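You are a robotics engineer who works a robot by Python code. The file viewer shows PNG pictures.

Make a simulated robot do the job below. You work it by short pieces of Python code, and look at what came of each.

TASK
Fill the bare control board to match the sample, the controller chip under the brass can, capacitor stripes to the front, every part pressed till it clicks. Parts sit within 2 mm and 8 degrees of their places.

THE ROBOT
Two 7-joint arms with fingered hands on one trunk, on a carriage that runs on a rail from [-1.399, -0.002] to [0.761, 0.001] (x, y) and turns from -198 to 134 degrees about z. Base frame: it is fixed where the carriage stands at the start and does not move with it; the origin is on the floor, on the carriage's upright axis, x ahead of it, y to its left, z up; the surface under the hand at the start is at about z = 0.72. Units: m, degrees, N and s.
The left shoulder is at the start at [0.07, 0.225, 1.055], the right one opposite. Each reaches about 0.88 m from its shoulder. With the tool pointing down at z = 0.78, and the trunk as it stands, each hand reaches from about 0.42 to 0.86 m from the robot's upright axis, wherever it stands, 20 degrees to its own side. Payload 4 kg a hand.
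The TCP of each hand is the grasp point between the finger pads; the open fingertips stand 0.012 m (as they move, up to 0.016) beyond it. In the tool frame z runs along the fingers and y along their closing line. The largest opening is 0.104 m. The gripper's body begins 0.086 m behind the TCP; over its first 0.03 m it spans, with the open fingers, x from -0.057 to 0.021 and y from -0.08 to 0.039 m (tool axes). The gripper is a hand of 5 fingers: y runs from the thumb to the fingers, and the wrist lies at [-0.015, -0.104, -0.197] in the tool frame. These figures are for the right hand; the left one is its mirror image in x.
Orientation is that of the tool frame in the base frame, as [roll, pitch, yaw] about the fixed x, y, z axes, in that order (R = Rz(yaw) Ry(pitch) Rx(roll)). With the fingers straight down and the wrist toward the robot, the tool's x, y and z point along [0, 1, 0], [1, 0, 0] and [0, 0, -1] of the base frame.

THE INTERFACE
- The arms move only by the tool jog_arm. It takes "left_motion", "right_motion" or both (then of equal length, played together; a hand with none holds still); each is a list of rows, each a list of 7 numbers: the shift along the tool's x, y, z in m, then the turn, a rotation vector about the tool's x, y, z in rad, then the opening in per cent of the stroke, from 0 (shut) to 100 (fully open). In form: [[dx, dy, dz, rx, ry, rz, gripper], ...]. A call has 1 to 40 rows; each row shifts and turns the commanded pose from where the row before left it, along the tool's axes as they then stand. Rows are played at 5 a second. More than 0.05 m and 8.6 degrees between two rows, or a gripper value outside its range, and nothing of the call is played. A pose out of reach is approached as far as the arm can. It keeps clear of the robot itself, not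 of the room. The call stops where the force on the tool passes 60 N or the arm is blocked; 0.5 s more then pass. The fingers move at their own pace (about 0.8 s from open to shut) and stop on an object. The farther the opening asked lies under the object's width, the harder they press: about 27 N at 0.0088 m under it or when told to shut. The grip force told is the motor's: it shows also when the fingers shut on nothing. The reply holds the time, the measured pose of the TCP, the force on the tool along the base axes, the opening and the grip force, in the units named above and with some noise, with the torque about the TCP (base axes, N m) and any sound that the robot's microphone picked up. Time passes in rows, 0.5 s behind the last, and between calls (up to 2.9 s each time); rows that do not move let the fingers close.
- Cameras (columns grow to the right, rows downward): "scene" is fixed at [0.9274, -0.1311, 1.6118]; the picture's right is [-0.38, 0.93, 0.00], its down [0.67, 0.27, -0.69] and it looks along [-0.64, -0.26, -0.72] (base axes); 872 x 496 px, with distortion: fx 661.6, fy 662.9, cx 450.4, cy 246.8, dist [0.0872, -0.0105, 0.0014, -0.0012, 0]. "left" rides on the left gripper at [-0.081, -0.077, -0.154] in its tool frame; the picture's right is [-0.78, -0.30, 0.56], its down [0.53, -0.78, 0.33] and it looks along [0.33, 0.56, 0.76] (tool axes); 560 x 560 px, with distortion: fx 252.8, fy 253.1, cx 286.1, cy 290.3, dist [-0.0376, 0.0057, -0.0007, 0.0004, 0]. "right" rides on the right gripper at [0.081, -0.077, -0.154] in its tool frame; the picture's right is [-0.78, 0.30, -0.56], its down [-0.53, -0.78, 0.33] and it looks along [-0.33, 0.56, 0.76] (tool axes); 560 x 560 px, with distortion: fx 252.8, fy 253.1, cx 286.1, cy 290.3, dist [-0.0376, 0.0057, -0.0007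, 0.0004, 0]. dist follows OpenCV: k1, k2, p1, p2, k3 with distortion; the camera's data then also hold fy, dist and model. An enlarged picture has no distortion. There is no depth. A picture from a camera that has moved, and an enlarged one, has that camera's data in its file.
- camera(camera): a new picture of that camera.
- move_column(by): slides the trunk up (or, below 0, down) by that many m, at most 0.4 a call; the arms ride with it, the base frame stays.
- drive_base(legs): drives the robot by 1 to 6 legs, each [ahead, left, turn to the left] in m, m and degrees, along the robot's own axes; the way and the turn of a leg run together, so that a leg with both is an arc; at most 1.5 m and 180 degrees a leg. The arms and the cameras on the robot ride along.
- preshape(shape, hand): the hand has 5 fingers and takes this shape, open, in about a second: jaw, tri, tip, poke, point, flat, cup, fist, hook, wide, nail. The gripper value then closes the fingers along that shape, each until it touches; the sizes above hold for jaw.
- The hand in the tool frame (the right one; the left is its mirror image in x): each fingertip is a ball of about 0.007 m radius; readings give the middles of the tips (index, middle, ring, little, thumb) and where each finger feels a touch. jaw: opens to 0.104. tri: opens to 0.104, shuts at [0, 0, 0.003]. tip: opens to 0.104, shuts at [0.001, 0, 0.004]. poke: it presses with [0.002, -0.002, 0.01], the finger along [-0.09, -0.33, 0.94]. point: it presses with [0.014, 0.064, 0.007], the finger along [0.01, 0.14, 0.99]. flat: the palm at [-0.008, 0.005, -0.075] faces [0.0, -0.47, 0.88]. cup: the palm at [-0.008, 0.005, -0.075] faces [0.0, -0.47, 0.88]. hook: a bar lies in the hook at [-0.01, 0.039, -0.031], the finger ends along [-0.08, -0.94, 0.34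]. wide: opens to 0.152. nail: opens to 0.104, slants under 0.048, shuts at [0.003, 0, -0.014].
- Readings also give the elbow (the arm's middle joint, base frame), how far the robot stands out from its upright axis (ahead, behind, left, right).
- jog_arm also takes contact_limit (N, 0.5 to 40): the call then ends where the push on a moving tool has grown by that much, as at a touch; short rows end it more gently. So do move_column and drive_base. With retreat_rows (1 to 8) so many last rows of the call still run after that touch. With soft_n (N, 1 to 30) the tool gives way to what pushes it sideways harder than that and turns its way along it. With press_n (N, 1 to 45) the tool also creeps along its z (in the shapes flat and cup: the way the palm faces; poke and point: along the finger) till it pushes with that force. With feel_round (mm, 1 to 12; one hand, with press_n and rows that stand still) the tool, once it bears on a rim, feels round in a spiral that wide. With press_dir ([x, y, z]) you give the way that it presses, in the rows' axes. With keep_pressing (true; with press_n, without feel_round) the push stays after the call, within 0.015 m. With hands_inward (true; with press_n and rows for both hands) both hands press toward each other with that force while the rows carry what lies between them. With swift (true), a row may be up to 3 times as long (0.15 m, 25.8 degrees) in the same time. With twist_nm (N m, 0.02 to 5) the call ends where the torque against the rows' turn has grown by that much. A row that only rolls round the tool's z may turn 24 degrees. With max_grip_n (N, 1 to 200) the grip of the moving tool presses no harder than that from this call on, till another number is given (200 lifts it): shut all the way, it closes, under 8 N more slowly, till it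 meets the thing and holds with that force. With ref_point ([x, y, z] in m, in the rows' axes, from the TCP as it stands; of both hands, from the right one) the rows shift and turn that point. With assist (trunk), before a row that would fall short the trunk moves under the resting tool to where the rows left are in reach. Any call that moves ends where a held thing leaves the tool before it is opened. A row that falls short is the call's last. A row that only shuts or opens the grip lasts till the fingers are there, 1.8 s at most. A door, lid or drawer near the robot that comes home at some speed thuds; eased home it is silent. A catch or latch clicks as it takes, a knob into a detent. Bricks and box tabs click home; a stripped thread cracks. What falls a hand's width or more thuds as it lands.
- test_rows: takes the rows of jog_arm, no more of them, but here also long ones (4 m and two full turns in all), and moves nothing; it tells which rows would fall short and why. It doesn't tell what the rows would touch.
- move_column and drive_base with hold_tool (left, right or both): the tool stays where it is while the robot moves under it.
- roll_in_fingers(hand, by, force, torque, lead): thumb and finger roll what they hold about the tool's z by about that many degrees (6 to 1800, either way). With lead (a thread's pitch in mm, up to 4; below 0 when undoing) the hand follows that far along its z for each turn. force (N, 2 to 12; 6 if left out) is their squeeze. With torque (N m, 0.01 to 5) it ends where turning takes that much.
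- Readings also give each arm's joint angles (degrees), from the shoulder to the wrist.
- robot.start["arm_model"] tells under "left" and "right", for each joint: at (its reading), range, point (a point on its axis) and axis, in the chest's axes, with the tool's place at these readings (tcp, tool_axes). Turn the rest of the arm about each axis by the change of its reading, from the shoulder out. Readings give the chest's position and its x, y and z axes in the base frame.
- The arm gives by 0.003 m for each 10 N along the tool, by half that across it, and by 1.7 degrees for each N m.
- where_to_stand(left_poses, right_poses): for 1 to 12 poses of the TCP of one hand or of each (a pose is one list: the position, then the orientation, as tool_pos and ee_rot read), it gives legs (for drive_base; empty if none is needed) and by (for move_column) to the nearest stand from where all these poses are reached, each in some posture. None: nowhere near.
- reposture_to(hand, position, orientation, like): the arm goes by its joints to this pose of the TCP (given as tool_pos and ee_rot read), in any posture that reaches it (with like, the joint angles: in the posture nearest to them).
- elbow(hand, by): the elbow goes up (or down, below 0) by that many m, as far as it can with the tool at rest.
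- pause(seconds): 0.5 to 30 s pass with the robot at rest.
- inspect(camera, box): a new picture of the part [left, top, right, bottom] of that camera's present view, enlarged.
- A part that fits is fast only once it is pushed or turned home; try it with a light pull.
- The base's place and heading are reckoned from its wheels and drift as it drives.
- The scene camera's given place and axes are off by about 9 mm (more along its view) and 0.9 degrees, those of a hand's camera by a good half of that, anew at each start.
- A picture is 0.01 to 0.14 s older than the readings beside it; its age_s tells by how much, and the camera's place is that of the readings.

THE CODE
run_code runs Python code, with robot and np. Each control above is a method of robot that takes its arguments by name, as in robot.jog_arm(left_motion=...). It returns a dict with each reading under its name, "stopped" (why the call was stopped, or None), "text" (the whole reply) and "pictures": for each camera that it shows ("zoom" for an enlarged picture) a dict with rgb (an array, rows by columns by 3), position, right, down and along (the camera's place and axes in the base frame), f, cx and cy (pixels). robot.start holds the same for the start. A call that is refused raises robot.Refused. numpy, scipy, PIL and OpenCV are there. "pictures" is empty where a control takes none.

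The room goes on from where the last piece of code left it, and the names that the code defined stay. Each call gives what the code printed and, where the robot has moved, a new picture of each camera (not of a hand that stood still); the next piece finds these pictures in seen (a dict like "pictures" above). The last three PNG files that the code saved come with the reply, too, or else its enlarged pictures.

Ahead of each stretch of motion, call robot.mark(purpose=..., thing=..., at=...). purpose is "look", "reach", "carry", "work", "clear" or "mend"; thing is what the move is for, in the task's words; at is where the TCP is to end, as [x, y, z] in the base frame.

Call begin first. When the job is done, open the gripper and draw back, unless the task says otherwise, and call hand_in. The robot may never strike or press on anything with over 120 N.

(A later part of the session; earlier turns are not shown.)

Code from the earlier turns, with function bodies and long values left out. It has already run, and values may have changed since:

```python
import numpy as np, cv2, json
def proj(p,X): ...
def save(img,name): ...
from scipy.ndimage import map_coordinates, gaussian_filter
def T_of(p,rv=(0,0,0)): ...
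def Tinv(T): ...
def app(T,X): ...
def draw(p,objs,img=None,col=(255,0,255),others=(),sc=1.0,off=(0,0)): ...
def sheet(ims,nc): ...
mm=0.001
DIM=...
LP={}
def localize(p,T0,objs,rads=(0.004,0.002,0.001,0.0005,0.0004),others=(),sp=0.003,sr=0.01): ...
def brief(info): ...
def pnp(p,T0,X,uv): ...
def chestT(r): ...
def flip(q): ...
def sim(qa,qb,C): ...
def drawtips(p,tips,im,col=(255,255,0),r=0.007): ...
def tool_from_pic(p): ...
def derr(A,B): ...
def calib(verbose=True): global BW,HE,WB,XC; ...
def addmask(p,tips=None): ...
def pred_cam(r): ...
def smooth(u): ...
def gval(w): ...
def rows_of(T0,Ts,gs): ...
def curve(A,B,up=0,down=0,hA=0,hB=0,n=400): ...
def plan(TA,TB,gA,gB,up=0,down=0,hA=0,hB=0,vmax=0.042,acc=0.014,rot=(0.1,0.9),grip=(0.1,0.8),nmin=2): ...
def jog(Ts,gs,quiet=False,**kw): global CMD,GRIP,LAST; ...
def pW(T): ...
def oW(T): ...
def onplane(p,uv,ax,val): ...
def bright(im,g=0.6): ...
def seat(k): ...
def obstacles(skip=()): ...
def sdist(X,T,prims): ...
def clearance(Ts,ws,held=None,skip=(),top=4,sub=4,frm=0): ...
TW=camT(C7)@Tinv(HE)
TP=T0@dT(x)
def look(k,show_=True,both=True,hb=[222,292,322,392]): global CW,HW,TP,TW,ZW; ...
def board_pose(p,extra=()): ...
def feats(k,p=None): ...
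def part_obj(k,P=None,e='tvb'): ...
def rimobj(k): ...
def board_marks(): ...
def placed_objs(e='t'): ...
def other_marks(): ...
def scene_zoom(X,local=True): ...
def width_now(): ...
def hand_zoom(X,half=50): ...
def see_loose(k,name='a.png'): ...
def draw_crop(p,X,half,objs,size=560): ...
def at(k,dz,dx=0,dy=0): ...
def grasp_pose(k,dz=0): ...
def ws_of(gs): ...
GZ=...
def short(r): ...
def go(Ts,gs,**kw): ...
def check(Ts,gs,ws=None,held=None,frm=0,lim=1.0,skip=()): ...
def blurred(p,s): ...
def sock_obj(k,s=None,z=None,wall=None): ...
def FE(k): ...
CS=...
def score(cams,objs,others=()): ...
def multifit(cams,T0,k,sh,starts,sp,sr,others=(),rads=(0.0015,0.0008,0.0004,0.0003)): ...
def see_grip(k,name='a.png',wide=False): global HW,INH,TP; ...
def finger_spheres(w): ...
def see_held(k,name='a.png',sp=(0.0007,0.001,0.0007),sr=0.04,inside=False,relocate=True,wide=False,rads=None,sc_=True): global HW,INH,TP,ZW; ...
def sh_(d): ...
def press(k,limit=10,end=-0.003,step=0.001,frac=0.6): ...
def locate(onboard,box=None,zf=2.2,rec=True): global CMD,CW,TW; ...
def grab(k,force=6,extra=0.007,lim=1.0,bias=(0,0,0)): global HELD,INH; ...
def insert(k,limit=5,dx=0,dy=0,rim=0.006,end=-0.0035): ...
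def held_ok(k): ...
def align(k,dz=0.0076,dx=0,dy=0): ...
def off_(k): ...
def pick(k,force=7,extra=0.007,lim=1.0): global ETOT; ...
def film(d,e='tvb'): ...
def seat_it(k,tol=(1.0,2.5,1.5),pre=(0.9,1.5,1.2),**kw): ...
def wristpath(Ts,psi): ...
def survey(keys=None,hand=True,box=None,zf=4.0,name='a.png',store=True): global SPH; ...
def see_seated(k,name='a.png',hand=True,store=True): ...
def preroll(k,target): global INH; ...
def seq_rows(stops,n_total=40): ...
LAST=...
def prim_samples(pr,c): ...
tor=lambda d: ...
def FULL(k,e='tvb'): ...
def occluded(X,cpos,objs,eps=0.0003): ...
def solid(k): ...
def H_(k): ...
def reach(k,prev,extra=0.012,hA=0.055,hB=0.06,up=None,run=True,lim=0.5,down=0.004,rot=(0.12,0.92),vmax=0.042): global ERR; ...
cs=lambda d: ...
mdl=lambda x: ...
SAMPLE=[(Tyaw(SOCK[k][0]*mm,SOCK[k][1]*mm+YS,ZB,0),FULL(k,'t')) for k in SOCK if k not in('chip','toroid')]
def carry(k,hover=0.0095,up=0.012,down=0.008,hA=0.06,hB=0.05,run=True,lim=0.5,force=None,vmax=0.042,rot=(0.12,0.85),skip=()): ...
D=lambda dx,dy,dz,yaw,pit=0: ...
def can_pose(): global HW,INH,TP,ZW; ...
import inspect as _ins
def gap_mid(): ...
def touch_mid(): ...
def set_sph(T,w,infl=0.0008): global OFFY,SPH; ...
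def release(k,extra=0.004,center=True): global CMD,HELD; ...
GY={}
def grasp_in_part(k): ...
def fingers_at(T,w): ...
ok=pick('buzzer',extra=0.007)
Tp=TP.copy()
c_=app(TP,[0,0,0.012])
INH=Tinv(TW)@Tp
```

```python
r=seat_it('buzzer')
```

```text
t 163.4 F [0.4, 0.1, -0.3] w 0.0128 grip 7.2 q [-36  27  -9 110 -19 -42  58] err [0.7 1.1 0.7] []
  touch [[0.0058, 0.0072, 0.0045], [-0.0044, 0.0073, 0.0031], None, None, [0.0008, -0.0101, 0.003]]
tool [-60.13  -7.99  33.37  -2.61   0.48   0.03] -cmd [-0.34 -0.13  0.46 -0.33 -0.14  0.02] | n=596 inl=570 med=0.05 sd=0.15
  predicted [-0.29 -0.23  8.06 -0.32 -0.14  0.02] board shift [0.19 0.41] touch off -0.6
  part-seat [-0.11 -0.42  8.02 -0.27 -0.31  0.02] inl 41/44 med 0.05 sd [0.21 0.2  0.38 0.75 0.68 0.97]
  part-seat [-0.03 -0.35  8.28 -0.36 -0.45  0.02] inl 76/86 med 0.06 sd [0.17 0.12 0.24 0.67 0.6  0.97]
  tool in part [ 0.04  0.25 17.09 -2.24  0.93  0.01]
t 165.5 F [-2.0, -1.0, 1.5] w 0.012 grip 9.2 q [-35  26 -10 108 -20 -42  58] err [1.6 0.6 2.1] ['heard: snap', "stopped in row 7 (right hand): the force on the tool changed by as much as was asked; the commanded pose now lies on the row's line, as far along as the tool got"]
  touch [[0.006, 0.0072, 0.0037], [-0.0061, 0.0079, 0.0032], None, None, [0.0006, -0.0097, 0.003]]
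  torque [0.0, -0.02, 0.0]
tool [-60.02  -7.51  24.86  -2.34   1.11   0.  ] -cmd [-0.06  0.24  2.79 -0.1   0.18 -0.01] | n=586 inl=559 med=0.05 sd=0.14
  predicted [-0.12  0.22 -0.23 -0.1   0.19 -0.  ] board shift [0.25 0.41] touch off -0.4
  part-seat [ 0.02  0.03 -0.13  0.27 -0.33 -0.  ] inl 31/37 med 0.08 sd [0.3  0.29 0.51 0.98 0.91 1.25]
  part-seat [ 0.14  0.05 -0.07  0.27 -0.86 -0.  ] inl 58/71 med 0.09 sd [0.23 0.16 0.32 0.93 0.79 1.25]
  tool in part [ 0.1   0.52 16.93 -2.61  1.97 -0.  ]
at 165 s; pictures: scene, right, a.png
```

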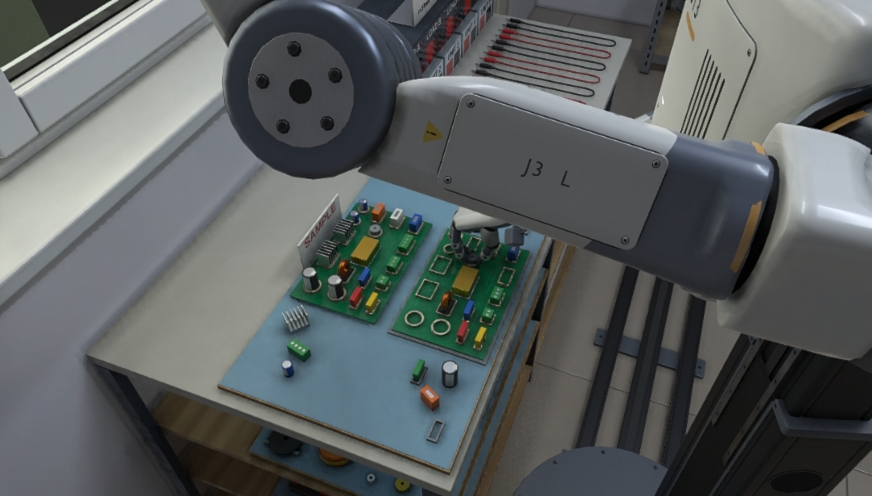

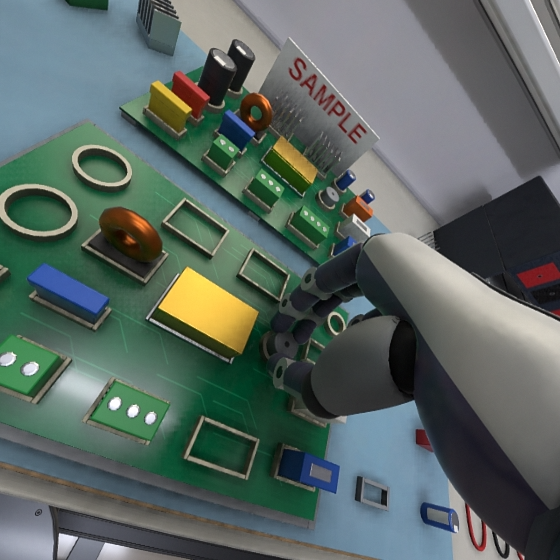

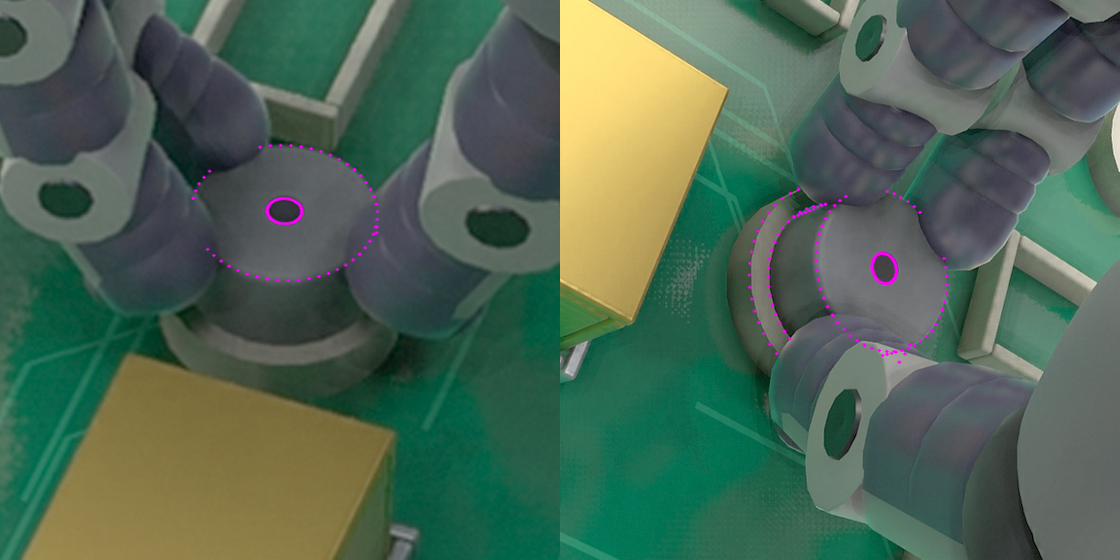

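```python
release('buzzer',extra=0.005)
reach('scap2','buzzer',hA=0.06,hB=0.065,extra=0.014)
```

```text
t 166.1 F [-0.8, -0.2, -0.1] w 0.0179 grip 0.0 q [-35  26 -10 108 -20 -42  58] err [2.1 1.1 0.5] []
  opened to 22.4 shift [-0.   1.4 -0.1]
rows 14 clear [(2.3, 'rim_buzzer', 'index', 0.0), (6.6, 'board', 'thumb', 0.0), (10.4, 'rim_orange', 'middle', 0.0), (10.6, 'scap2', 'index', 14.0)] 
  after lift [(10.6, 'scap2', 'index', 12.0), (20.4, 'buzzer', 'thumb', 0.0)]
t 169.4 F [-0.4, -1.1, 0.4] w 0.0261 grip 0.2 q [ 22   3 -42  64 -20 -63  71] err [ 0.2  0.4 -1.7] []
tool [ 255.2  -192.14   40.34   -1.72    0.12   -4.36] -cmd [ 0.94 -0.39 -0.76  0.48  0.12  0.  ] | n=178 inl=146 med=0.07 sd=0.47
scap2 [ 254.   -193.27   -0.09   -4.7 ] moved [-0.13  0.03  0.   -0.34] inl 50/54
  seated buzzer [-0.    0.02 -0.01  0.04 -0.14 -0.  ] inl 42/48 med 0.10 board [0.37 0.39]
at 169 s; pictures: scene, right, a.png, b.png
```

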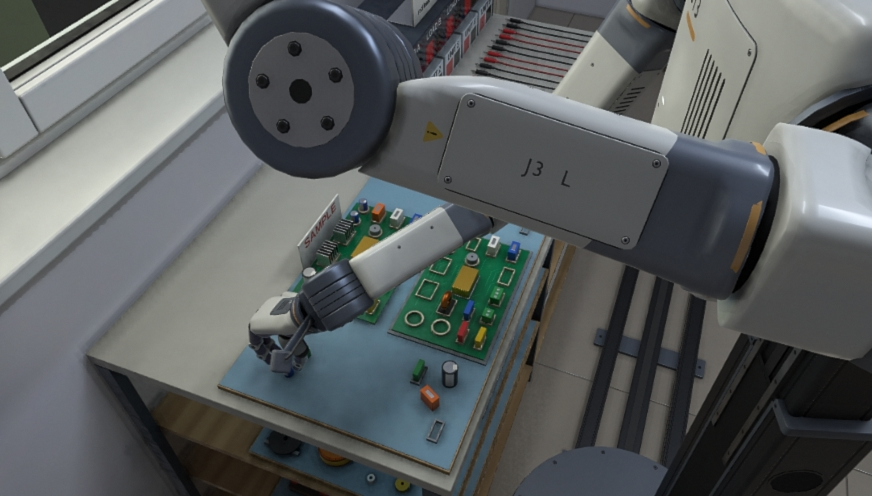

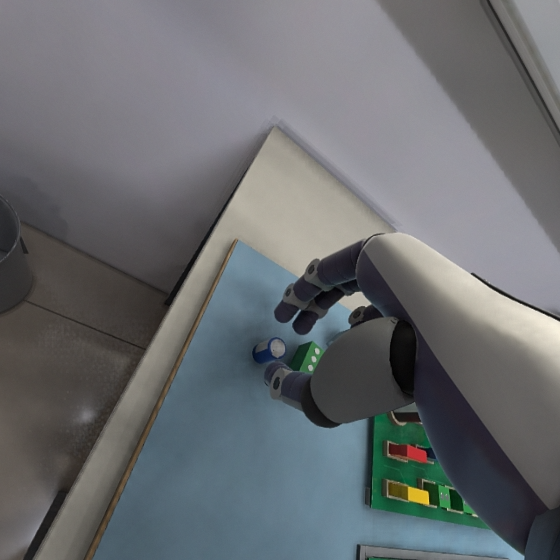

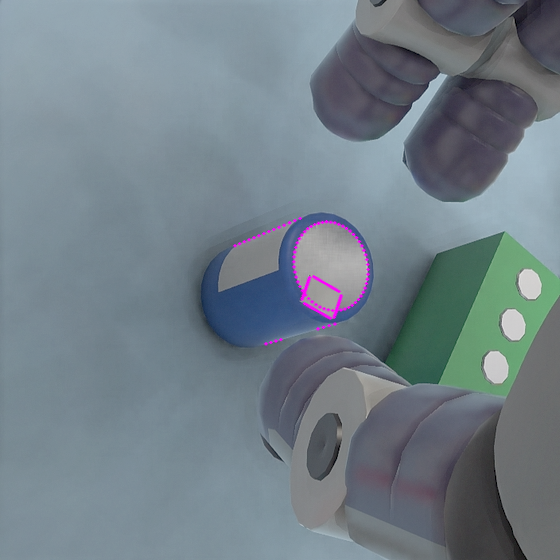

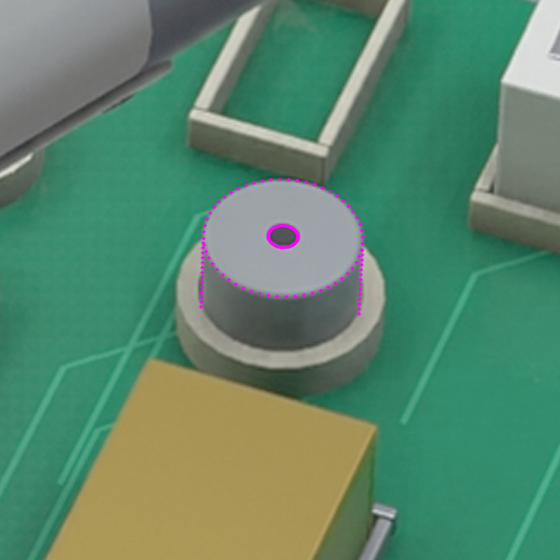

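```python
print(FULL('scap2'));print(FULL('cap1'));print(FULL('hs1'))
import types
fs=[n for n,v in globals().items() if isinstance(v,types.FunctionType)]
print(fs)
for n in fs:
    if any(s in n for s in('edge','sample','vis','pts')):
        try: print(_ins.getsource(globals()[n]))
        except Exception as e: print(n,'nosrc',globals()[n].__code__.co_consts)
```

```text
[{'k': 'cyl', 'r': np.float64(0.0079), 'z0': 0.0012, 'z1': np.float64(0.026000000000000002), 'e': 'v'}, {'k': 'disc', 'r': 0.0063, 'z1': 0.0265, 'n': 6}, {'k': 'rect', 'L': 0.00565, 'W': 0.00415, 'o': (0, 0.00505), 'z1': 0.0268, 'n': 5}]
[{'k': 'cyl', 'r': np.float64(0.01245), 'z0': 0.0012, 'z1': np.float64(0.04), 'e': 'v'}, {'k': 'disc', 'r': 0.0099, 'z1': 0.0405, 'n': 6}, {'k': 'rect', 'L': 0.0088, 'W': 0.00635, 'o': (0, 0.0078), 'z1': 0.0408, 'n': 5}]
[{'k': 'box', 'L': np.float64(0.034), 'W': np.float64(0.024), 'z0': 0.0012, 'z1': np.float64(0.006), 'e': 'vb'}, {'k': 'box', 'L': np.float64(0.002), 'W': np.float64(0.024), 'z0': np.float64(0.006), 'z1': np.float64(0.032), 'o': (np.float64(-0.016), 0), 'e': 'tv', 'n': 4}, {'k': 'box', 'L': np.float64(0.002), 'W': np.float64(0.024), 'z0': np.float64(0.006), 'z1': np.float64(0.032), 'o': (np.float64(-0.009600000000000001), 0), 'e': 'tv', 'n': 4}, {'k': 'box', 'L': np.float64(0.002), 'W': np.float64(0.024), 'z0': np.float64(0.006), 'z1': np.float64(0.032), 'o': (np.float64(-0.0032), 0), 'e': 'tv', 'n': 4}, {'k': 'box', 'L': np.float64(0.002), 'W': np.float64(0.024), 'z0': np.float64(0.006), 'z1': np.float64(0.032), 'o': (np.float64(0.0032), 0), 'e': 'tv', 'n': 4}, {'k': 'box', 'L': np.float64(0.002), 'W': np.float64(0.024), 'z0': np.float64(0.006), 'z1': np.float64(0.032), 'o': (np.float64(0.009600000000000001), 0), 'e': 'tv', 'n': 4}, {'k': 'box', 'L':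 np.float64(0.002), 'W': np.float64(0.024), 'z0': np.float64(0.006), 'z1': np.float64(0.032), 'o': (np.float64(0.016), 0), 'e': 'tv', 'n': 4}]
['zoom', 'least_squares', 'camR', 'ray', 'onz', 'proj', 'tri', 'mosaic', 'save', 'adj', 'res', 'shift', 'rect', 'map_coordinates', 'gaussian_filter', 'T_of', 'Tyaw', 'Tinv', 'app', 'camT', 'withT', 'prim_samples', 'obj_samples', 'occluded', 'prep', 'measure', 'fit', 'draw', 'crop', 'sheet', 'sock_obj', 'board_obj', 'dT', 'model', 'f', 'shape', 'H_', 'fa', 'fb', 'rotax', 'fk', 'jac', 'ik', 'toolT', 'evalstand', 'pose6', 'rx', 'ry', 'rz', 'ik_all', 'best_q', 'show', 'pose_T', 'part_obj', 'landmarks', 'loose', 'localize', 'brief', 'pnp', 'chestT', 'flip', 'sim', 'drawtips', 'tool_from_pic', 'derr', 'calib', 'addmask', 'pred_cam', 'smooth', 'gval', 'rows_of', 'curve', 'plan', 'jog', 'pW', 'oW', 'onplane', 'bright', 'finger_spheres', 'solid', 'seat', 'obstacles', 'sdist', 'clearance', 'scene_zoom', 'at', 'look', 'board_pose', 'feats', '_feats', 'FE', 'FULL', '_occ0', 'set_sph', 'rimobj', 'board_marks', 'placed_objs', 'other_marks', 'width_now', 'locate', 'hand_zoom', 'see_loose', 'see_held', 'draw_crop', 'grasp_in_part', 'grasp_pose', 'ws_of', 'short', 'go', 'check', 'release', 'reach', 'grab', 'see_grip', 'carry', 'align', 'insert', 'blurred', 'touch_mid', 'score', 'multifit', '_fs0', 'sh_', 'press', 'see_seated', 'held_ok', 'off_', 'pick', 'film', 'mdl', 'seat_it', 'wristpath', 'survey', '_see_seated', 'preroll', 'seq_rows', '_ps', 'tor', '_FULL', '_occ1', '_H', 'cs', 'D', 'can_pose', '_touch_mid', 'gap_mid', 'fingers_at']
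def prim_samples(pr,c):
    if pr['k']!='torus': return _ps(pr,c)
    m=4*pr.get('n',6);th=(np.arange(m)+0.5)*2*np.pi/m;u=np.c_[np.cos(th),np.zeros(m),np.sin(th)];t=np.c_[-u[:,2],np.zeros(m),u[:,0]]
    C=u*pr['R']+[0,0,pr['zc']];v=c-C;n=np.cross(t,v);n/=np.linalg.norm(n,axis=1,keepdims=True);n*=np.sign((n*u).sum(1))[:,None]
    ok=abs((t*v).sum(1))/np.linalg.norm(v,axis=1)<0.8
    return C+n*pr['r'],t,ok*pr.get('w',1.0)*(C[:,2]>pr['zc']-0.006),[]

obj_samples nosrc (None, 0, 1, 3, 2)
at 169 s; pictures: none, as the robot has not moved
```

```python
import cv2
def unwrap(cam,T,k,a0=-90,a1=90):
    r=DIM[k][0]/2*mm+0.0001;h=DIM[k][1]*mm
    A=np.radians(np.linspace(a0,a1,361));Z=np.linspace(h,0,160)
    P=np.stack([np.tile(r*np.cos(A),(160,1)),np.tile(r*np.sin(A),(160,1)),np.tile(Z[:,None],(1,361))],-1).reshape(-1,3)
    u=proj(cam,app(T,P)).reshape(160,361,2).astype(np.float32)
    return cv2.remap(np.ascontiguousarray(cam['rgb']).astype(np.uint8),u[...,0],u[...,1],cv2.INTER_LINEAR)
hz=hand_zoom(app(part_obj('scap2')[0],[0,0,0.013]),40)
SB=None
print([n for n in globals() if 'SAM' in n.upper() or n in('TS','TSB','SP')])
ims=[unwrap(hz,part_obj('scap2')[0],'scap2')]
for k in ['scap2','scap1','cap1','cap2']: ims.append(unwrap(CS,part_obj(k)[0],k))
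def edges(im):
    g=im.astype(float).sum(2)[40:110].mean(0);d=np.gradient(gaussian_filter(g,2));i=np.argmax(d[60:180])+60;j=np.argmin(d[180:300])+180
    c=im.astype(float).sum(2)[:,150:210].mean(1);e=np.gradient(gaussian_filter(c,1.5));p=np.argmax(e[5:50])+5;q=np.argmin(e[100:155])+100
    return (i/2-90,j/2-90,round(1-p/159,3),round(1-q/159,3))
for im in ims: print(edges(im))
save(bright(np.vstack(ims)),'a.png')
```

```text
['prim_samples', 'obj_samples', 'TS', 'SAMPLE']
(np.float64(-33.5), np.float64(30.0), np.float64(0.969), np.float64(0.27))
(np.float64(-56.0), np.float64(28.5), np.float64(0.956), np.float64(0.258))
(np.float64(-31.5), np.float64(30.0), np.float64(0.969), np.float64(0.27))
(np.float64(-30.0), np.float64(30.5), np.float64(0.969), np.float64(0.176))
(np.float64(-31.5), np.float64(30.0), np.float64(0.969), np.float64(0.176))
at 169 s; pictures: a.png
```

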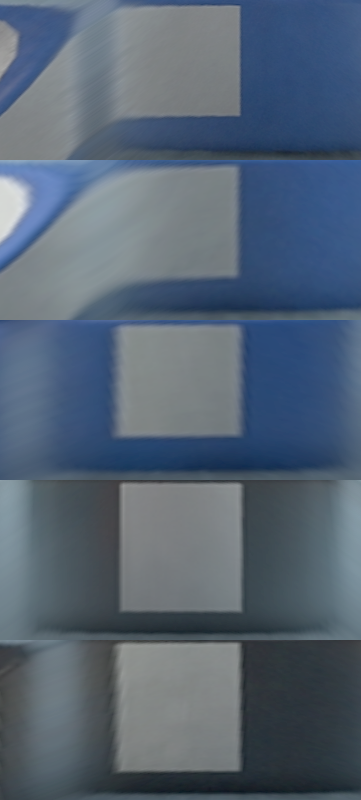

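```python
print(SAMPLE if not isinstance(SAMPLE,np.ndarray) else pW(SAMPLE) if SAMPLE.shape==(4,4) else SAMPLE)
_ps2=prim_samples
def prim_samples(pr,c):
    if pr['k']!='stripe': return _ps2(pr,c)
    n=pr.get('n',12);z=np.linspace(pr['z0']+0.001,pr['z1']-0.001,n);P=[];Tn=[];W=[]
    for s in(-1,1):
        a=s*np.radians(30.4);u=np.array([np.cos(a),np.sin(a),0]);p=u*pr['r']+np.c_[np.zeros(n),np.zeros(n),z];v=c-p;v/=np.linalg.norm(v,axis=1,keepdims=True)
        vh=v[:,:2]/np.linalg.norm(v[:,:2],axis=1,keepdims=True)
        P.append(p);Tn.append(np.tile([0,0,1.],(n,1)));W.append((vh@u[:2]>0.45)*1.0)
    a=np.radians(np.linspace(-24,24,7));u=np.c_[np.cos(a),np.sin(a),0*a];p=u*pr['r']+[0,0,pr['z0']];v=(c-p)[:,:2];v/=np.linalg.norm(v,axis=1,keepdims=True)
    P.append(p);Tn.append(np.c_[-u[:,1],u[:,0],0*a]);W.append(((v*u[:,:2]).sum(1)>0.45)*1.0)
    return np.vstack(P),np.vstack(Tn),np.concatenate(W),[]
_FULL2=FULL
def FULL(k,e='tvb'):
    s=_FULL2(k,e)
    if 'cap' in k: s=list(s)+[dict(k='stripe',r=DIM[k][0]/2*mm+0.00008,z0=0.007,z1=DIM[k][1]*mm-0.001)]
    return s
print(_ps2(dict(k='disc',r=0.006,z1=0.02,n=1),np.array([0.1,0.1,0.2])))
T0=part_obj('scap2')[0]
sc,T,info=multifit((hz,),T0,'scap2',FULL('scap2'),[(0,0,0,0,0,0)],(0.001,0.001,0.0002),0.04,[],rads=(0.0008,0.0005,0.0003));print(pW(T),info['inl'],info['nvis'],np.degrees(info['sd'][3:]))
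save(draw(hz,[(T,FULL('scap2'))],bright(hz['rgb'])),'a.png')
```

```text
'z1': np.float64(0.0205), 'o': (np.float64(0.004), 0), 'n': 2}, {'k': 'disc', 'r': np.float64(0.0024), 'z1': np.float64(0.0205), 'o': (np.float64(0.012), 0), 'n': 2}]), (array([[ 1.    ,  0.    ,  0.    ,  0.005 ],
       [ 0.    ,  1.    ,  0.    , -0.1303],
       [ 0.    ,  0.    ,  1.    ,  0.008 ],
       [ 0.    ,  0.    ,  0.    ,  1.    ]]), [{'k': 'box', 'L': np.float64(0.026000000000000002), 'W': np.float64(0.016), 'z0': 0.0012, 'z1': np.float64(0.02), 'e': 't'}, {'k': 'disc', 'r': np.float64(0.0024), 'z1': np.float64(0.0205), 'o': (np.float64(-0.008), 0), 'n': 2}, {'k': 'disc', 'r': np.float64(0.0024), 'z1': np.float64(0.0205), 'o': (np.float64(0.0), 0), 'n': 2}, {'k': 'disc', 'r': np.float64(0.0024), 'z1': np.float64(0.0205), 'o': (np.float64(0.008), 0), 'n': 2}]), (array([[ 1.    ,  0.    ,  0.    ,  0.05  ],
       [ 0.    ,  1.    ,  0.    , -0.1303],
       [ 0.    ,  0.    ,  1.    ,  0.008 ],
       [ 0.    ,  0.    ,  0.    ,  1.    ]]), [{'k': 'box', 'L': np.float64(0.018000000000000002), 'W': np.float64(0.016), 'z0': 0.0012, 'z1': np.float64(0.02), 'e': 't'}, {'k': 'disc', 'r': np.float64(0.0024), 'z1': np.float64(0.0205), 'o': (np.float64(-0.004), 0), 'n': 2}, {'k': 'disc', 'r': np.float64(0.0024), 'z1': np.float64(0.0205), 'o': (np.float64(0.004), 0), 'n': 2}]), (array([[ 1.    ,  0.    ,  0.    ,  0.098 ],
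       [ 0.    ,  1.    ,  0.    , -0.1263],
       [ 0.    ,  0.    ,  1.    ,  0.008 ],
       [ 0.    ,  0.    ,  0.    ,  1.    ]]), [{'k': 'box', 'L': np.float64(0.0258), 'W': np.float64(0.00795), 'z0': 0.0012, 'z1': np.float64(0.018750000000000003), 'e': ''}, {'k': 'box', 'L': np.float64(0.028300000000000002), 'W': np.float64(0.0088), 'z0': np.float64(0.018750000000000003), 'z1': np.float64(0.02475), 'e': 'tv'}]), (array([[ 1.    ,  0.    ,  0.    ,  0.098 ],
       [ 0.    ,  1.    ,  0.    , -0.1563],
       [ 0.    ,  0.    ,  1.    ,  0.008 ],
       [ 0.    ,  0.    ,  0.    ,  1.    ]]), [{'k': 'box', 'L': np.float64(0.0258), 'W': np.float64(0.00795), 'z0': 0.0012, 'z1': np.float64(0.018750000000000003), 'e': ''}, {'k': 'box', 'L': np.float64(0.028300000000000002), 'W': np.float64(0.0088), 'z0': np.float64(0.018750000000000003), 'z1': np.float64(0.02475), 'e': 'tv'}]), (array([[ 1.    ,  0.    ,  0.    ,  0.054 ],
       [ 0.    ,  1.    ,  0.    , -0.1623],
       [ 0.    ,  0.    ,  1.    ,  0.008 ],
       [ 0.    ,  0.    ,  0.    ,  1.    ]]), [{'k': 'box', 'L': np.float64(0.0258), 'W': np.float64(0.00795), 'z0': 0.0012, 'z1': np.float64(0.018750000000000003), 'e': ''}, {'k': 'box', 'L': np.float64(0.028300000000000002), 'W': np.float64(0.0088), 'z0': np.float64(0.018750000000000003), 'z1': np.float64(0.02475), 'e': 'tv'}]), (array([[ 1.    ,  0.    ,  0.    , -0.03  ],
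       [ 0.    ,  1.    ,  0.    , -0.2463],
       [ 0.    ,  0.    ,  1.    ,  0.008 ],
       [ 0.    ,  0.    ,  0.    ,  1.    ]]), [{'k': 'box', 'L': np.float64(0.034), 'W': np.float64(0.024), 'z0': 0.0012, 'z1': np.float64(0.006), 'e': ''}, {'k': 'box', 'L': np.float64(0.002), 'W': np.float64(0.024), 'z0': np.float64(0.006), 'z1': np.float64(0.032), 'o': (np.float64(-0.016), 0), 'e': 'tv', 'n': 4}, {'k': 'box', 'L': np.float64(0.002), 'W': np.float64(0.024), 'z0': np.float64(0.006), 'z1': np.float64(0.032), 'o': (np.float64(-0.009600000000000001), 0), 'e': 'tv', 'n': 4}, {'k': 'box', 'L': np.float64(0.002), 'W': np.float64(0.024), 'z0': np.float64(0.006), 'z1': np.float64(0.032), 'o': (np.float64(-0.0032), 0), 'e': 'tv', 'n': 4}, {'k': 'box', 'L': np.float64(0.002), 'W': np.float64(0.024), 'z0': np.float64(0.006), 'z1': np.float64(0.032), 'o': (np.float64(0.0032), 0), 'e': 'tv', 'n': 4}, {'k': 'box', 'L': np.float64(0.002), 'W': np.float64(0.024), 'z0': np.float64(0.006), 'z1': np.float64(0.032), 'o': (np.float64(0.009600000000000001), 0), 'e': 'tv', 'n': 4}, {'k': 'box', 'L': np.float64(0.002), 'W': np.float64(0.024), 'z0': np.float64(0.006), 'z1': np.float64(0.032), 'o': (np.float64(0.016), 0), 'e': 'tv', 'n': 4}]), (array([[ 1.    ,  0.    ,  0.    ,  0.03  ],
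       [ 0.    ,  1.    ,  0.    , -0.2463],
       [ 0.    ,  0.    ,  1.    ,  0.008 ],
       [ 0.    ,  0.    ,  0.    ,  1.    ]]), [{'k': 'box', 'L': np.float64(0.034), 'W': np.float64(0.024), 'z0': 0.0012, 'z1': np.float64(0.006), 'e': ''}, {'k': 'box', 'L': np.float64(0.002), 'W': np.float64(0.024), 'z0': np.float64(0.006), 'z1': np.float64(0.032), 'o': (np.float64(-0.016), 0), 'e': 'tv', 'n': 4}, {'k': 'box', 'L': np.float64(0.002), 'W': np.float64(0.024), 'z0': np.float64(0.006), 'z1': np.float64(0.032), 'o': (np.float64(-0.009600000000000001), 0), 'e': 'tv', 'n': 4}, {'k': 'box', 'L': np.float64(0.002), 'W': np.float64(0.024), 'z0': np.float64(0.006), 'z1': np.float64(0.032), 'o': (np.float64(-0.0032), 0), 'e': 'tv', 'n': 4}, {'k': 'box', 'L': np.float64(0.002), 'W': np.float64(0.024), 'z0': np.float64(0.006), 'z1': np.float64(0.032), 'o': (np.float64(0.0032), 0), 'e': 'tv', 'n': 4}, {'k': 'box', 'L': np.float64(0.002), 'W': np.float64(0.024), 'z0': np.float64(0.006), 'z1': np.float64(0.032), 'o': (np.float64(0.009600000000000001), 0), 'e': 'tv', 'n': 4}, {'k': 'box', 'L': np.float64(0.002), 'W': np.float64(0.024), 'z0': np.float64(0.006), 'z1': np.float64(0.032), 'o': (np.float64(0.016), 0), 'e': 'tv', 'n': 4}]), (array([[ 1.    ,  0.    ,  0.    , -0.06  ],
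       [ 0.    ,  1.    ,  0.    , -0.1983],
       [ 0.    ,  0.    ,  1.    ,  0.008 ],
       [ 0.    ,  0.    ,  0.    ,  1.    ]]), [{'k': 'cyl', 'r': np.float64(0.0099), 'z0': 0.0012, 'z1': np.float64(0.016), 'e': 't'}, {'k': 'disc', 'r': np.float64(0.00185), 'z1': np.float64(0.0162), 'n': 3}]), (array([[ 1.    ,  0.    ,  0.    ,  0.095 ],
       [ 0.    ,  1.    ,  0.    , -0.1953],
       [ 0.    ,  0.    ,  1.    ,  0.008 ],
       [ 0.    ,  0.    ,  0.    ,  1.    ]]), [{'k': 'cyl', 'r': np.float64(0.01245), 'z0': 0.0012, 'z1': np.float64(0.04), 'e': ''}, {'k': 'disc', 'r': 0.0099, 'z1': 0.0405, 'n': 6}, {'k': 'rect', 'L': 0.0088, 'W': 0.00635, 'o': (0, 0.0078), 'z1': 0.0408, 'n': 5}]), (array([[ 1.    ,  0.    ,  0.    ,  0.095 ],
       [ 0.    ,  1.    ,  0.    , -0.2423],
       [ 0.    ,  0.    ,  1.    ,  0.008 ],
       [ 0.    ,  0.    ,  0.    ,  1.    ]]), [{'k': 'cyl', 'r': np.float64(0.01245), 'z0': 0.0012, 'z1': np.float64(0.04), 'e': ''}, {'k': 'disc', 'r': 0.0099, 'z1': 0.0405, 'n': 6}, {'k': 'rect', 'L': 0.0088, 'W': 0.00635, 'o': (0, 0.0078), 'z1': 0.0408, 'n': 5}]), (array([[ 1.    ,  0.    ,  0.    , -0.108 ],
       [ 0.    ,  1.    ,  0.    , -0.2463],
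       [ 0.    ,  0.    ,  1.    ,  0.008 ],
       [ 0.    ,  0.    ,  0.    ,  1.    ]]), [{'k': 'cyl', 'r': np.float64(0.0079), 'z0': 0.0012, 'z1': np.float64(0.026000000000000002), 'e': ''}, {'k': 'disc', 'r': 0.0063, 'z1': 0.0265, 'n': 6}, {'k': 'rect', 'L': 0.00565, 'W': 0.00415, 'o': (0, 0.00505), 'z1': 0.0268, 'n': 5}]), (array([[ 1.    ,  0.    ,  0.    , -0.072 ],
       [ 0.    ,  1.    ,  0.    , -0.2463],
       [ 0.    ,  0.    ,  1.    ,  0.008 ],
       [ 0.    ,  0.    ,  0.    ,  1.    ]]), [{'k': 'cyl', 'r': np.float64(0.0079), 'z0': 0.0012, 'z1': np.float64(0.026000000000000002), 'e': ''}, {'k': 'disc', 'r': 0.0063, 'z1': 0.0265, 'n': 6}, {'k': 'rect', 'L': 0.00565, 'W': 0.00415, 'o': (0, 0.00505), 'z1': 0.0268, 'n': 5}]), (array([[ 1.    ,  0.    ,  0.    , -0.005 ],
       [ 0.    ,  1.    ,  0.    , -0.1903],
       [ 0.    ,  0.    ,  1.    ,  0.008 ],
       [ 0.    ,  0.    ,  0.    ,  1.    ]]), [{'k': 'box', 'L': np.float64(0.0516), 'W': np.float64(0.02955), 'z0': 0, 'z1': np.float64(0.02085), 'e': 't'}])]
(array([[ 0.0042,  0.0042,  0.02  ],
       [-0.0042,  0.0042,  0.02  ],
       [-0.0042, -0.0042,  0.02  ],
       [ 0.0042, -0.0042,  0.02  ]]), array([[-0.7071,  0.7071,  0.    ],
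       [-0.7071, -0.7071,  0.    ],
       [ 0.7071, -0.7071,  0.    ],
       [ 0.7071,  0.7071,  0.    ]]), array([1., 1., 1., 1.]), [])
[ 253.99 -193.26   -0.09 -179.97    0.02   -5.24] 66 71 [0.5359 0.4543 0.6813]
at 169 s; pictures: a.png
```

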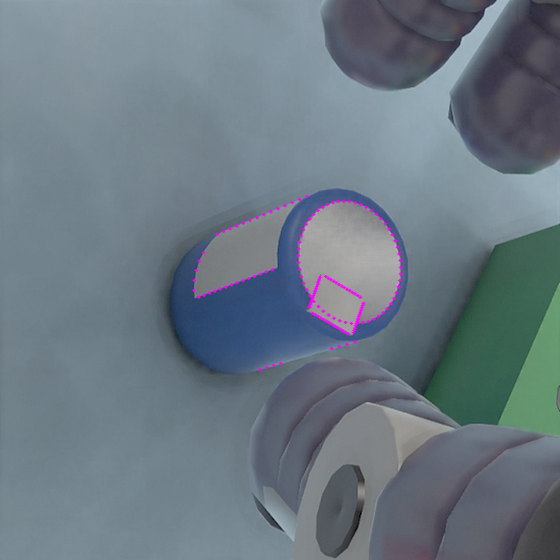

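```python
ims=[]
for k in ['scap2','scap1','cap1','cap2']:
    T0=T_of((0,-0.1903,0))@seat(k)
    sc,T,info=multifit((CS,),T0,k,FULL(k,'tv'),[(0,0,0,0,0,0)],(0.0004,0.0004,0.0002),0.06,[],rads=(0.001,0.0006,0.0004));print(k,oW(Tinv(T0)@T),info['inl'],info['nvis'])
    ims.append(draw_crop(CS,app(T,[0,0,0.018]),0.028,[(T,FULL(k,'tv'))]))
save(sheet(ims,2),'a.png')
```

```text
scap2 [-0.35 -0.14  0.02 -0.42  0.77 -0.27] 67 75
scap1 [-0.27 -0.26  0.   -0.74  0.76  0.56] 81 87
cap1 [-0.15 -0.12  0.   -0.25  0.23 -0.2 ] 71 75
cap2 [-0.12 -0.39  0.01 -0.49  0.24  0.11] 67 74
at 169 s; pictures: a.png
```

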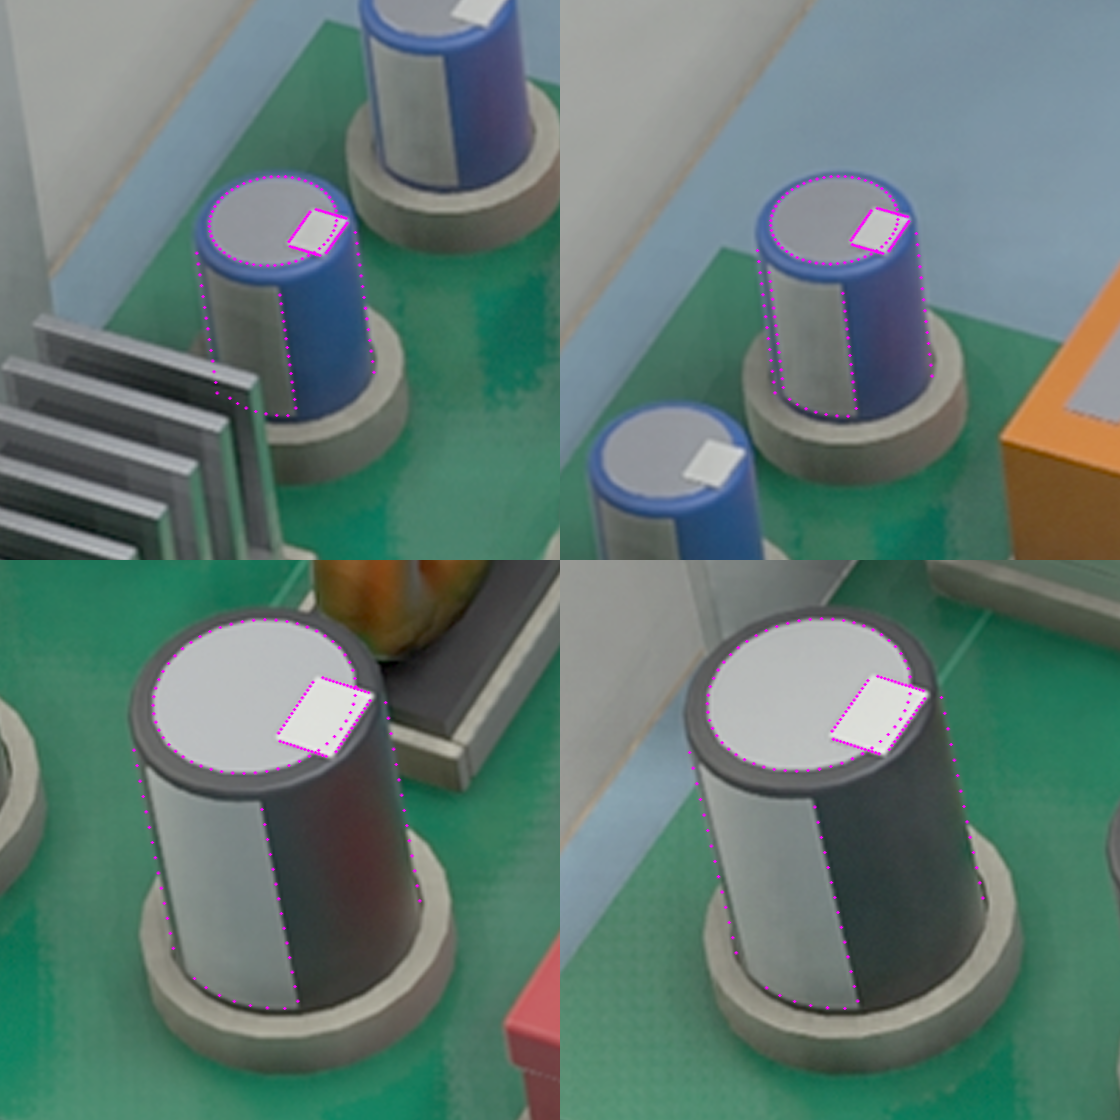

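```python
for k in ['scap1','scap2','cap1','cap2']: GY[k]=0.6
LP['scap2'][3]=-5.0
ok=pick('scap2',extra=0.008);print(ok,LAST['right_fingertips'],LAST['right_gripper_width'])
```

```text
rows 4 clear [(12.1, 'mat', 'thumb', 4.0), (14.3, 't4', 'middle', 4.0), (24.1, 'table', 'thumb', 4.0), (44.1, 'hs2', 'middle', 4.0)] 
t 171.9 F [-0.4, 0.4, 0.5] w 0.0084 grip 6.7 q [ 22   2 -42  60 -22 -60  74] err [-0.4  1.3 -0.2] []
  touch [[0.0051, 0.0075, 0.0037], [-0.0065, 0.0082, 0.0028], None, None, [-0.0006, -0.0056, 0.0034]]
tool [ 253.71 -191.98   21.72   -2.28    0.05   -4.89] -cmd [-0.44  0.68 -0.55 -0.08  0.05  0.11] | n=59 inl=52 med=0.06 sd=0.59
  part moved [-0.35 -0.93  0.18  1.24 -0.37 -0.8 ] inl 72/134 med 0.03 tool in part [ 0.06  2.65 21.58 -3.51  0.43  0.9 ]
True [[0.0095, 0.0117, 0.0046], [-0.0088, 0.0111, 0.0041], [-0.0249, -0.0065, -0.0597], [-0.035, -0.0084, -0.0664], [-0.0002, -0.0111, 0.003]] 0.0084
at 172 s; pictures: scene, right, b.png
```

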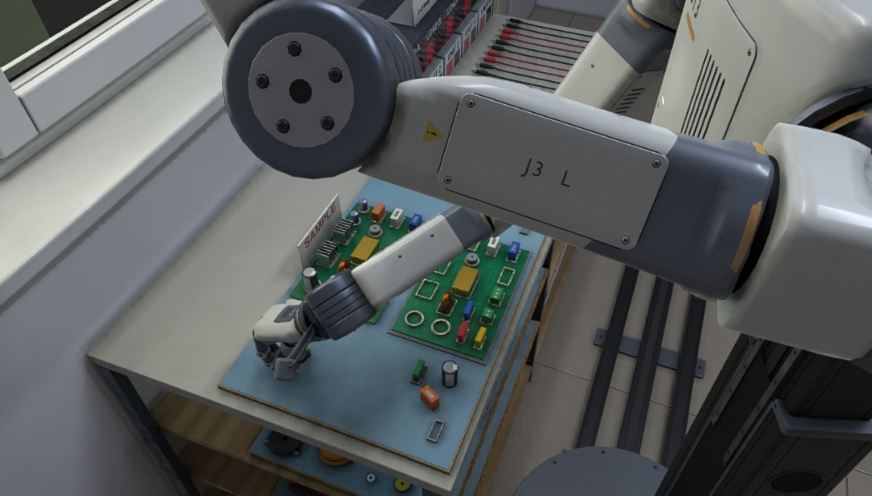

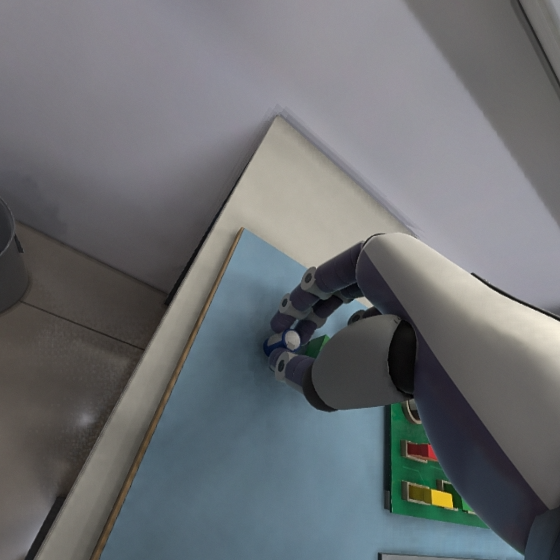

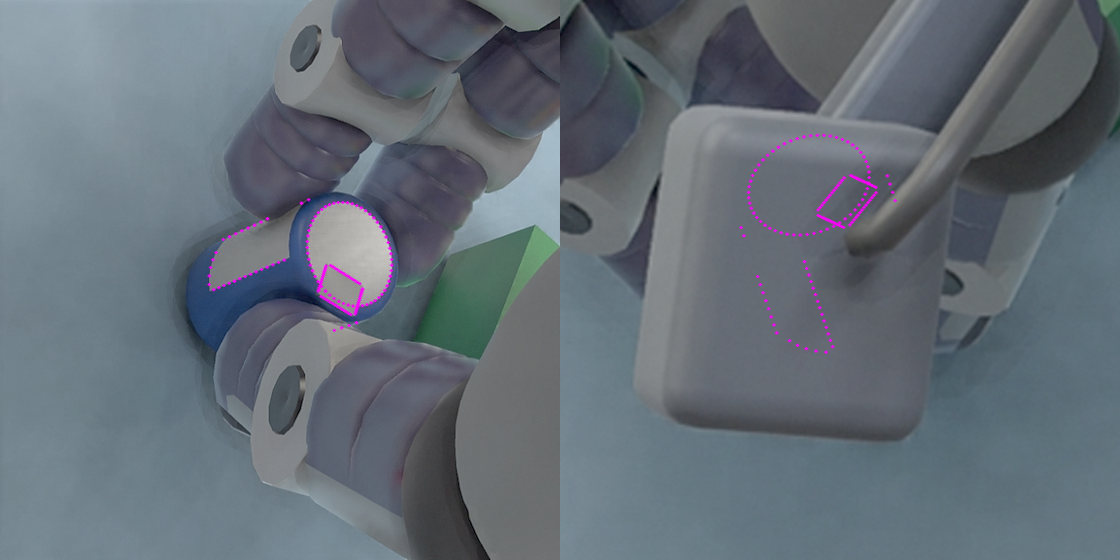

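```python
carry('scap2',hover=0.0095,hA=0.085,hB=0.07,up=0.018,force=9)
```

```text
rows 15 clear [(2.2, 'rim_scap2', 'part', 15.0), (8.2, 'board', 'part', 15.0), (9.0, 'mat', 'part', 1.0), (13.2, 't4', 'middle', 0.0)] 
t 175.1 F [0.0, -0.8, 0.2] w 0.0075 grip 9.3 q [-24  46 -26 106 -18 -46  80] err [-0.9  2.4 -1. ] []
  touch [[0.0049, 0.0072, 0.0034], [-0.0052, 0.0082, 0.0045], None, None, [-0.0013, -0.0058, 0.0024]]
tool [-72.05 -52.    37.51  -3.49   0.41   0.6 ] -cmd [-0.57  1.09 -0.29  0.02 -0.02 -0.3 ] | n=485 inl=462 med=0.05 sd=0.21
  predicted [-0.12  1.36  7.92  0.02 -0.02 -0.3 ] board shift [0.27 0.45] touch off -0.6
  part-seat [-0.41  1.61  7.84  0.3   0.75  0.93] inl 63/67 med 0.02 sd [0.27 0.31 0.51 0.61 0.47 0.76]
  part-seat [-0.47  1.54  7.75  0.31  0.84  1.4 ] inl 124/145 med 0.04 sd [0.13 0.1  0.19 0.41 0.38 0.62]
  tool in part [ 0.15  2.57 21.74 -3.79 -0.43 -0.8 ]
at 175 s; pictures: scene, right, a.png
```

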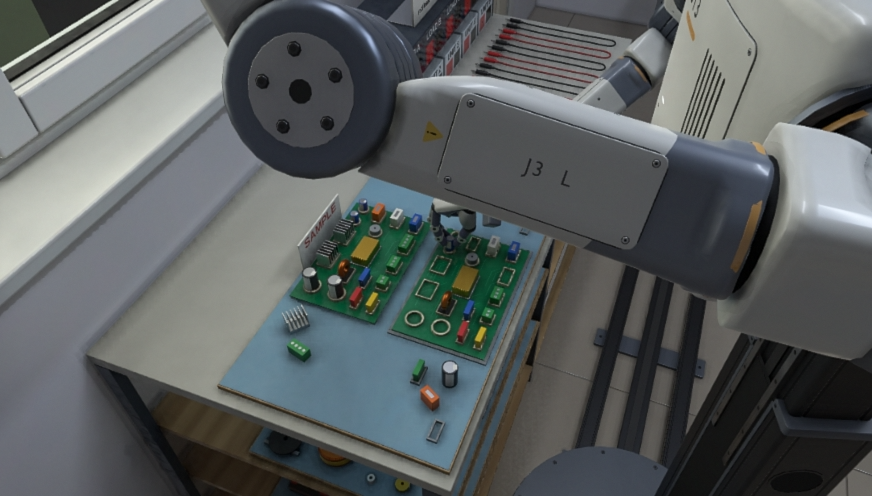

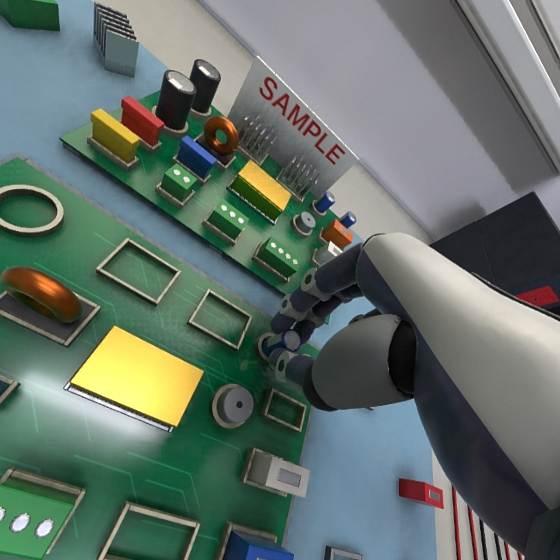

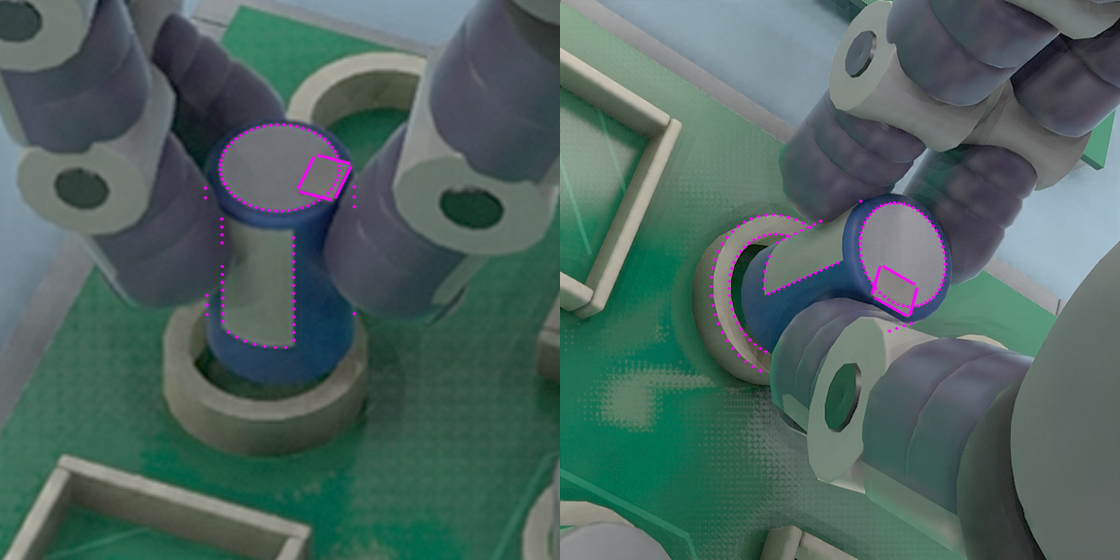

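```python
r=seat_it('scap2')
```

```text
t 175.9 F [0.1, -0.4, 0.1] w 0.0075 grip 9.0 q [-24  46 -25 106 -19 -46  81] err [ 0.6 -0.7 -0.8] []
  touch [[0.0048, 0.0082, 0.0045], [-0.005, 0.0078, 0.0034], None, None, [-0.0009, -0.0057, 0.0028]]
tool [-71.13 -53.73  36.39  -3.97  -0.39  -0.47] -cmd [ 0.72 -0.3  -0.95 -0.18  0.04  0.33] | n=459 inl=439 med=0.06 sd=0.22
  predicted [ 0.71 -0.37  6.65 -0.18  0.05  0.32] board shift [0.34 0.41] touch off -0.3
  part-seat [ 0.72 -0.42  6.65 -0.3   0.01  0.2 ] inl 62/67 med 0.02 sd [0.2  0.22 0.37 0.54 0.44 0.64]
  part-seat [ 0.73 -0.41  6.64 -0.26  0.03  0.41] inl 119/148 med 0.04 sd [0.12 0.09 0.18 0.38 0.37 0.55]
  tool in part [ 0.15  2.58 21.76 -3.7  -0.41 -0.89]
t 177.6 F [0.0, 0.5, 4.2] w 0.0075 grip 8.9 q [-24  44 -25 104 -20 -45  82] err [0.6 0.1 1.4] ['heard: snap']
  touch [[0.0051, 0.007, 0.0038], [-0.0049, 0.0079, 0.0041], None, None, [-0.0014, -0.0056, 0.0034]]
  torque [-0.02, 0.02, 0.02]
tool [-71.88 -53.45  29.55  -4.04  -0.37  -0.96] -cmd [-0.03 -0.03  1.89 -0.34  0.04 -0.07] | n=443 inl=422 med=0.05 sd=0.22
  predicted [-0.05 -0.16 -0.2  -0.33  0.04 -0.07] board shift [0.34 0.41] touch off -0.6
  part-seat [-0.2  -0.16  0.   -0.13  0.05 -0.08] inl 63/67 med 0.02 sd [0.26 0.29 0.49 0.6  0.47 0.73]
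  part-seat [-0.18 -0.11  0.15 -0.17  0.23  0.14] inl 123/145 med 0.04 sd [0.13 0.1  0.19 0.43 0.38 0.61]
  tool in part [ 0.22  2.59 21.41 -3.87 -0.6  -1.09]
at 178 s; pictures: scene, right, a.png
```

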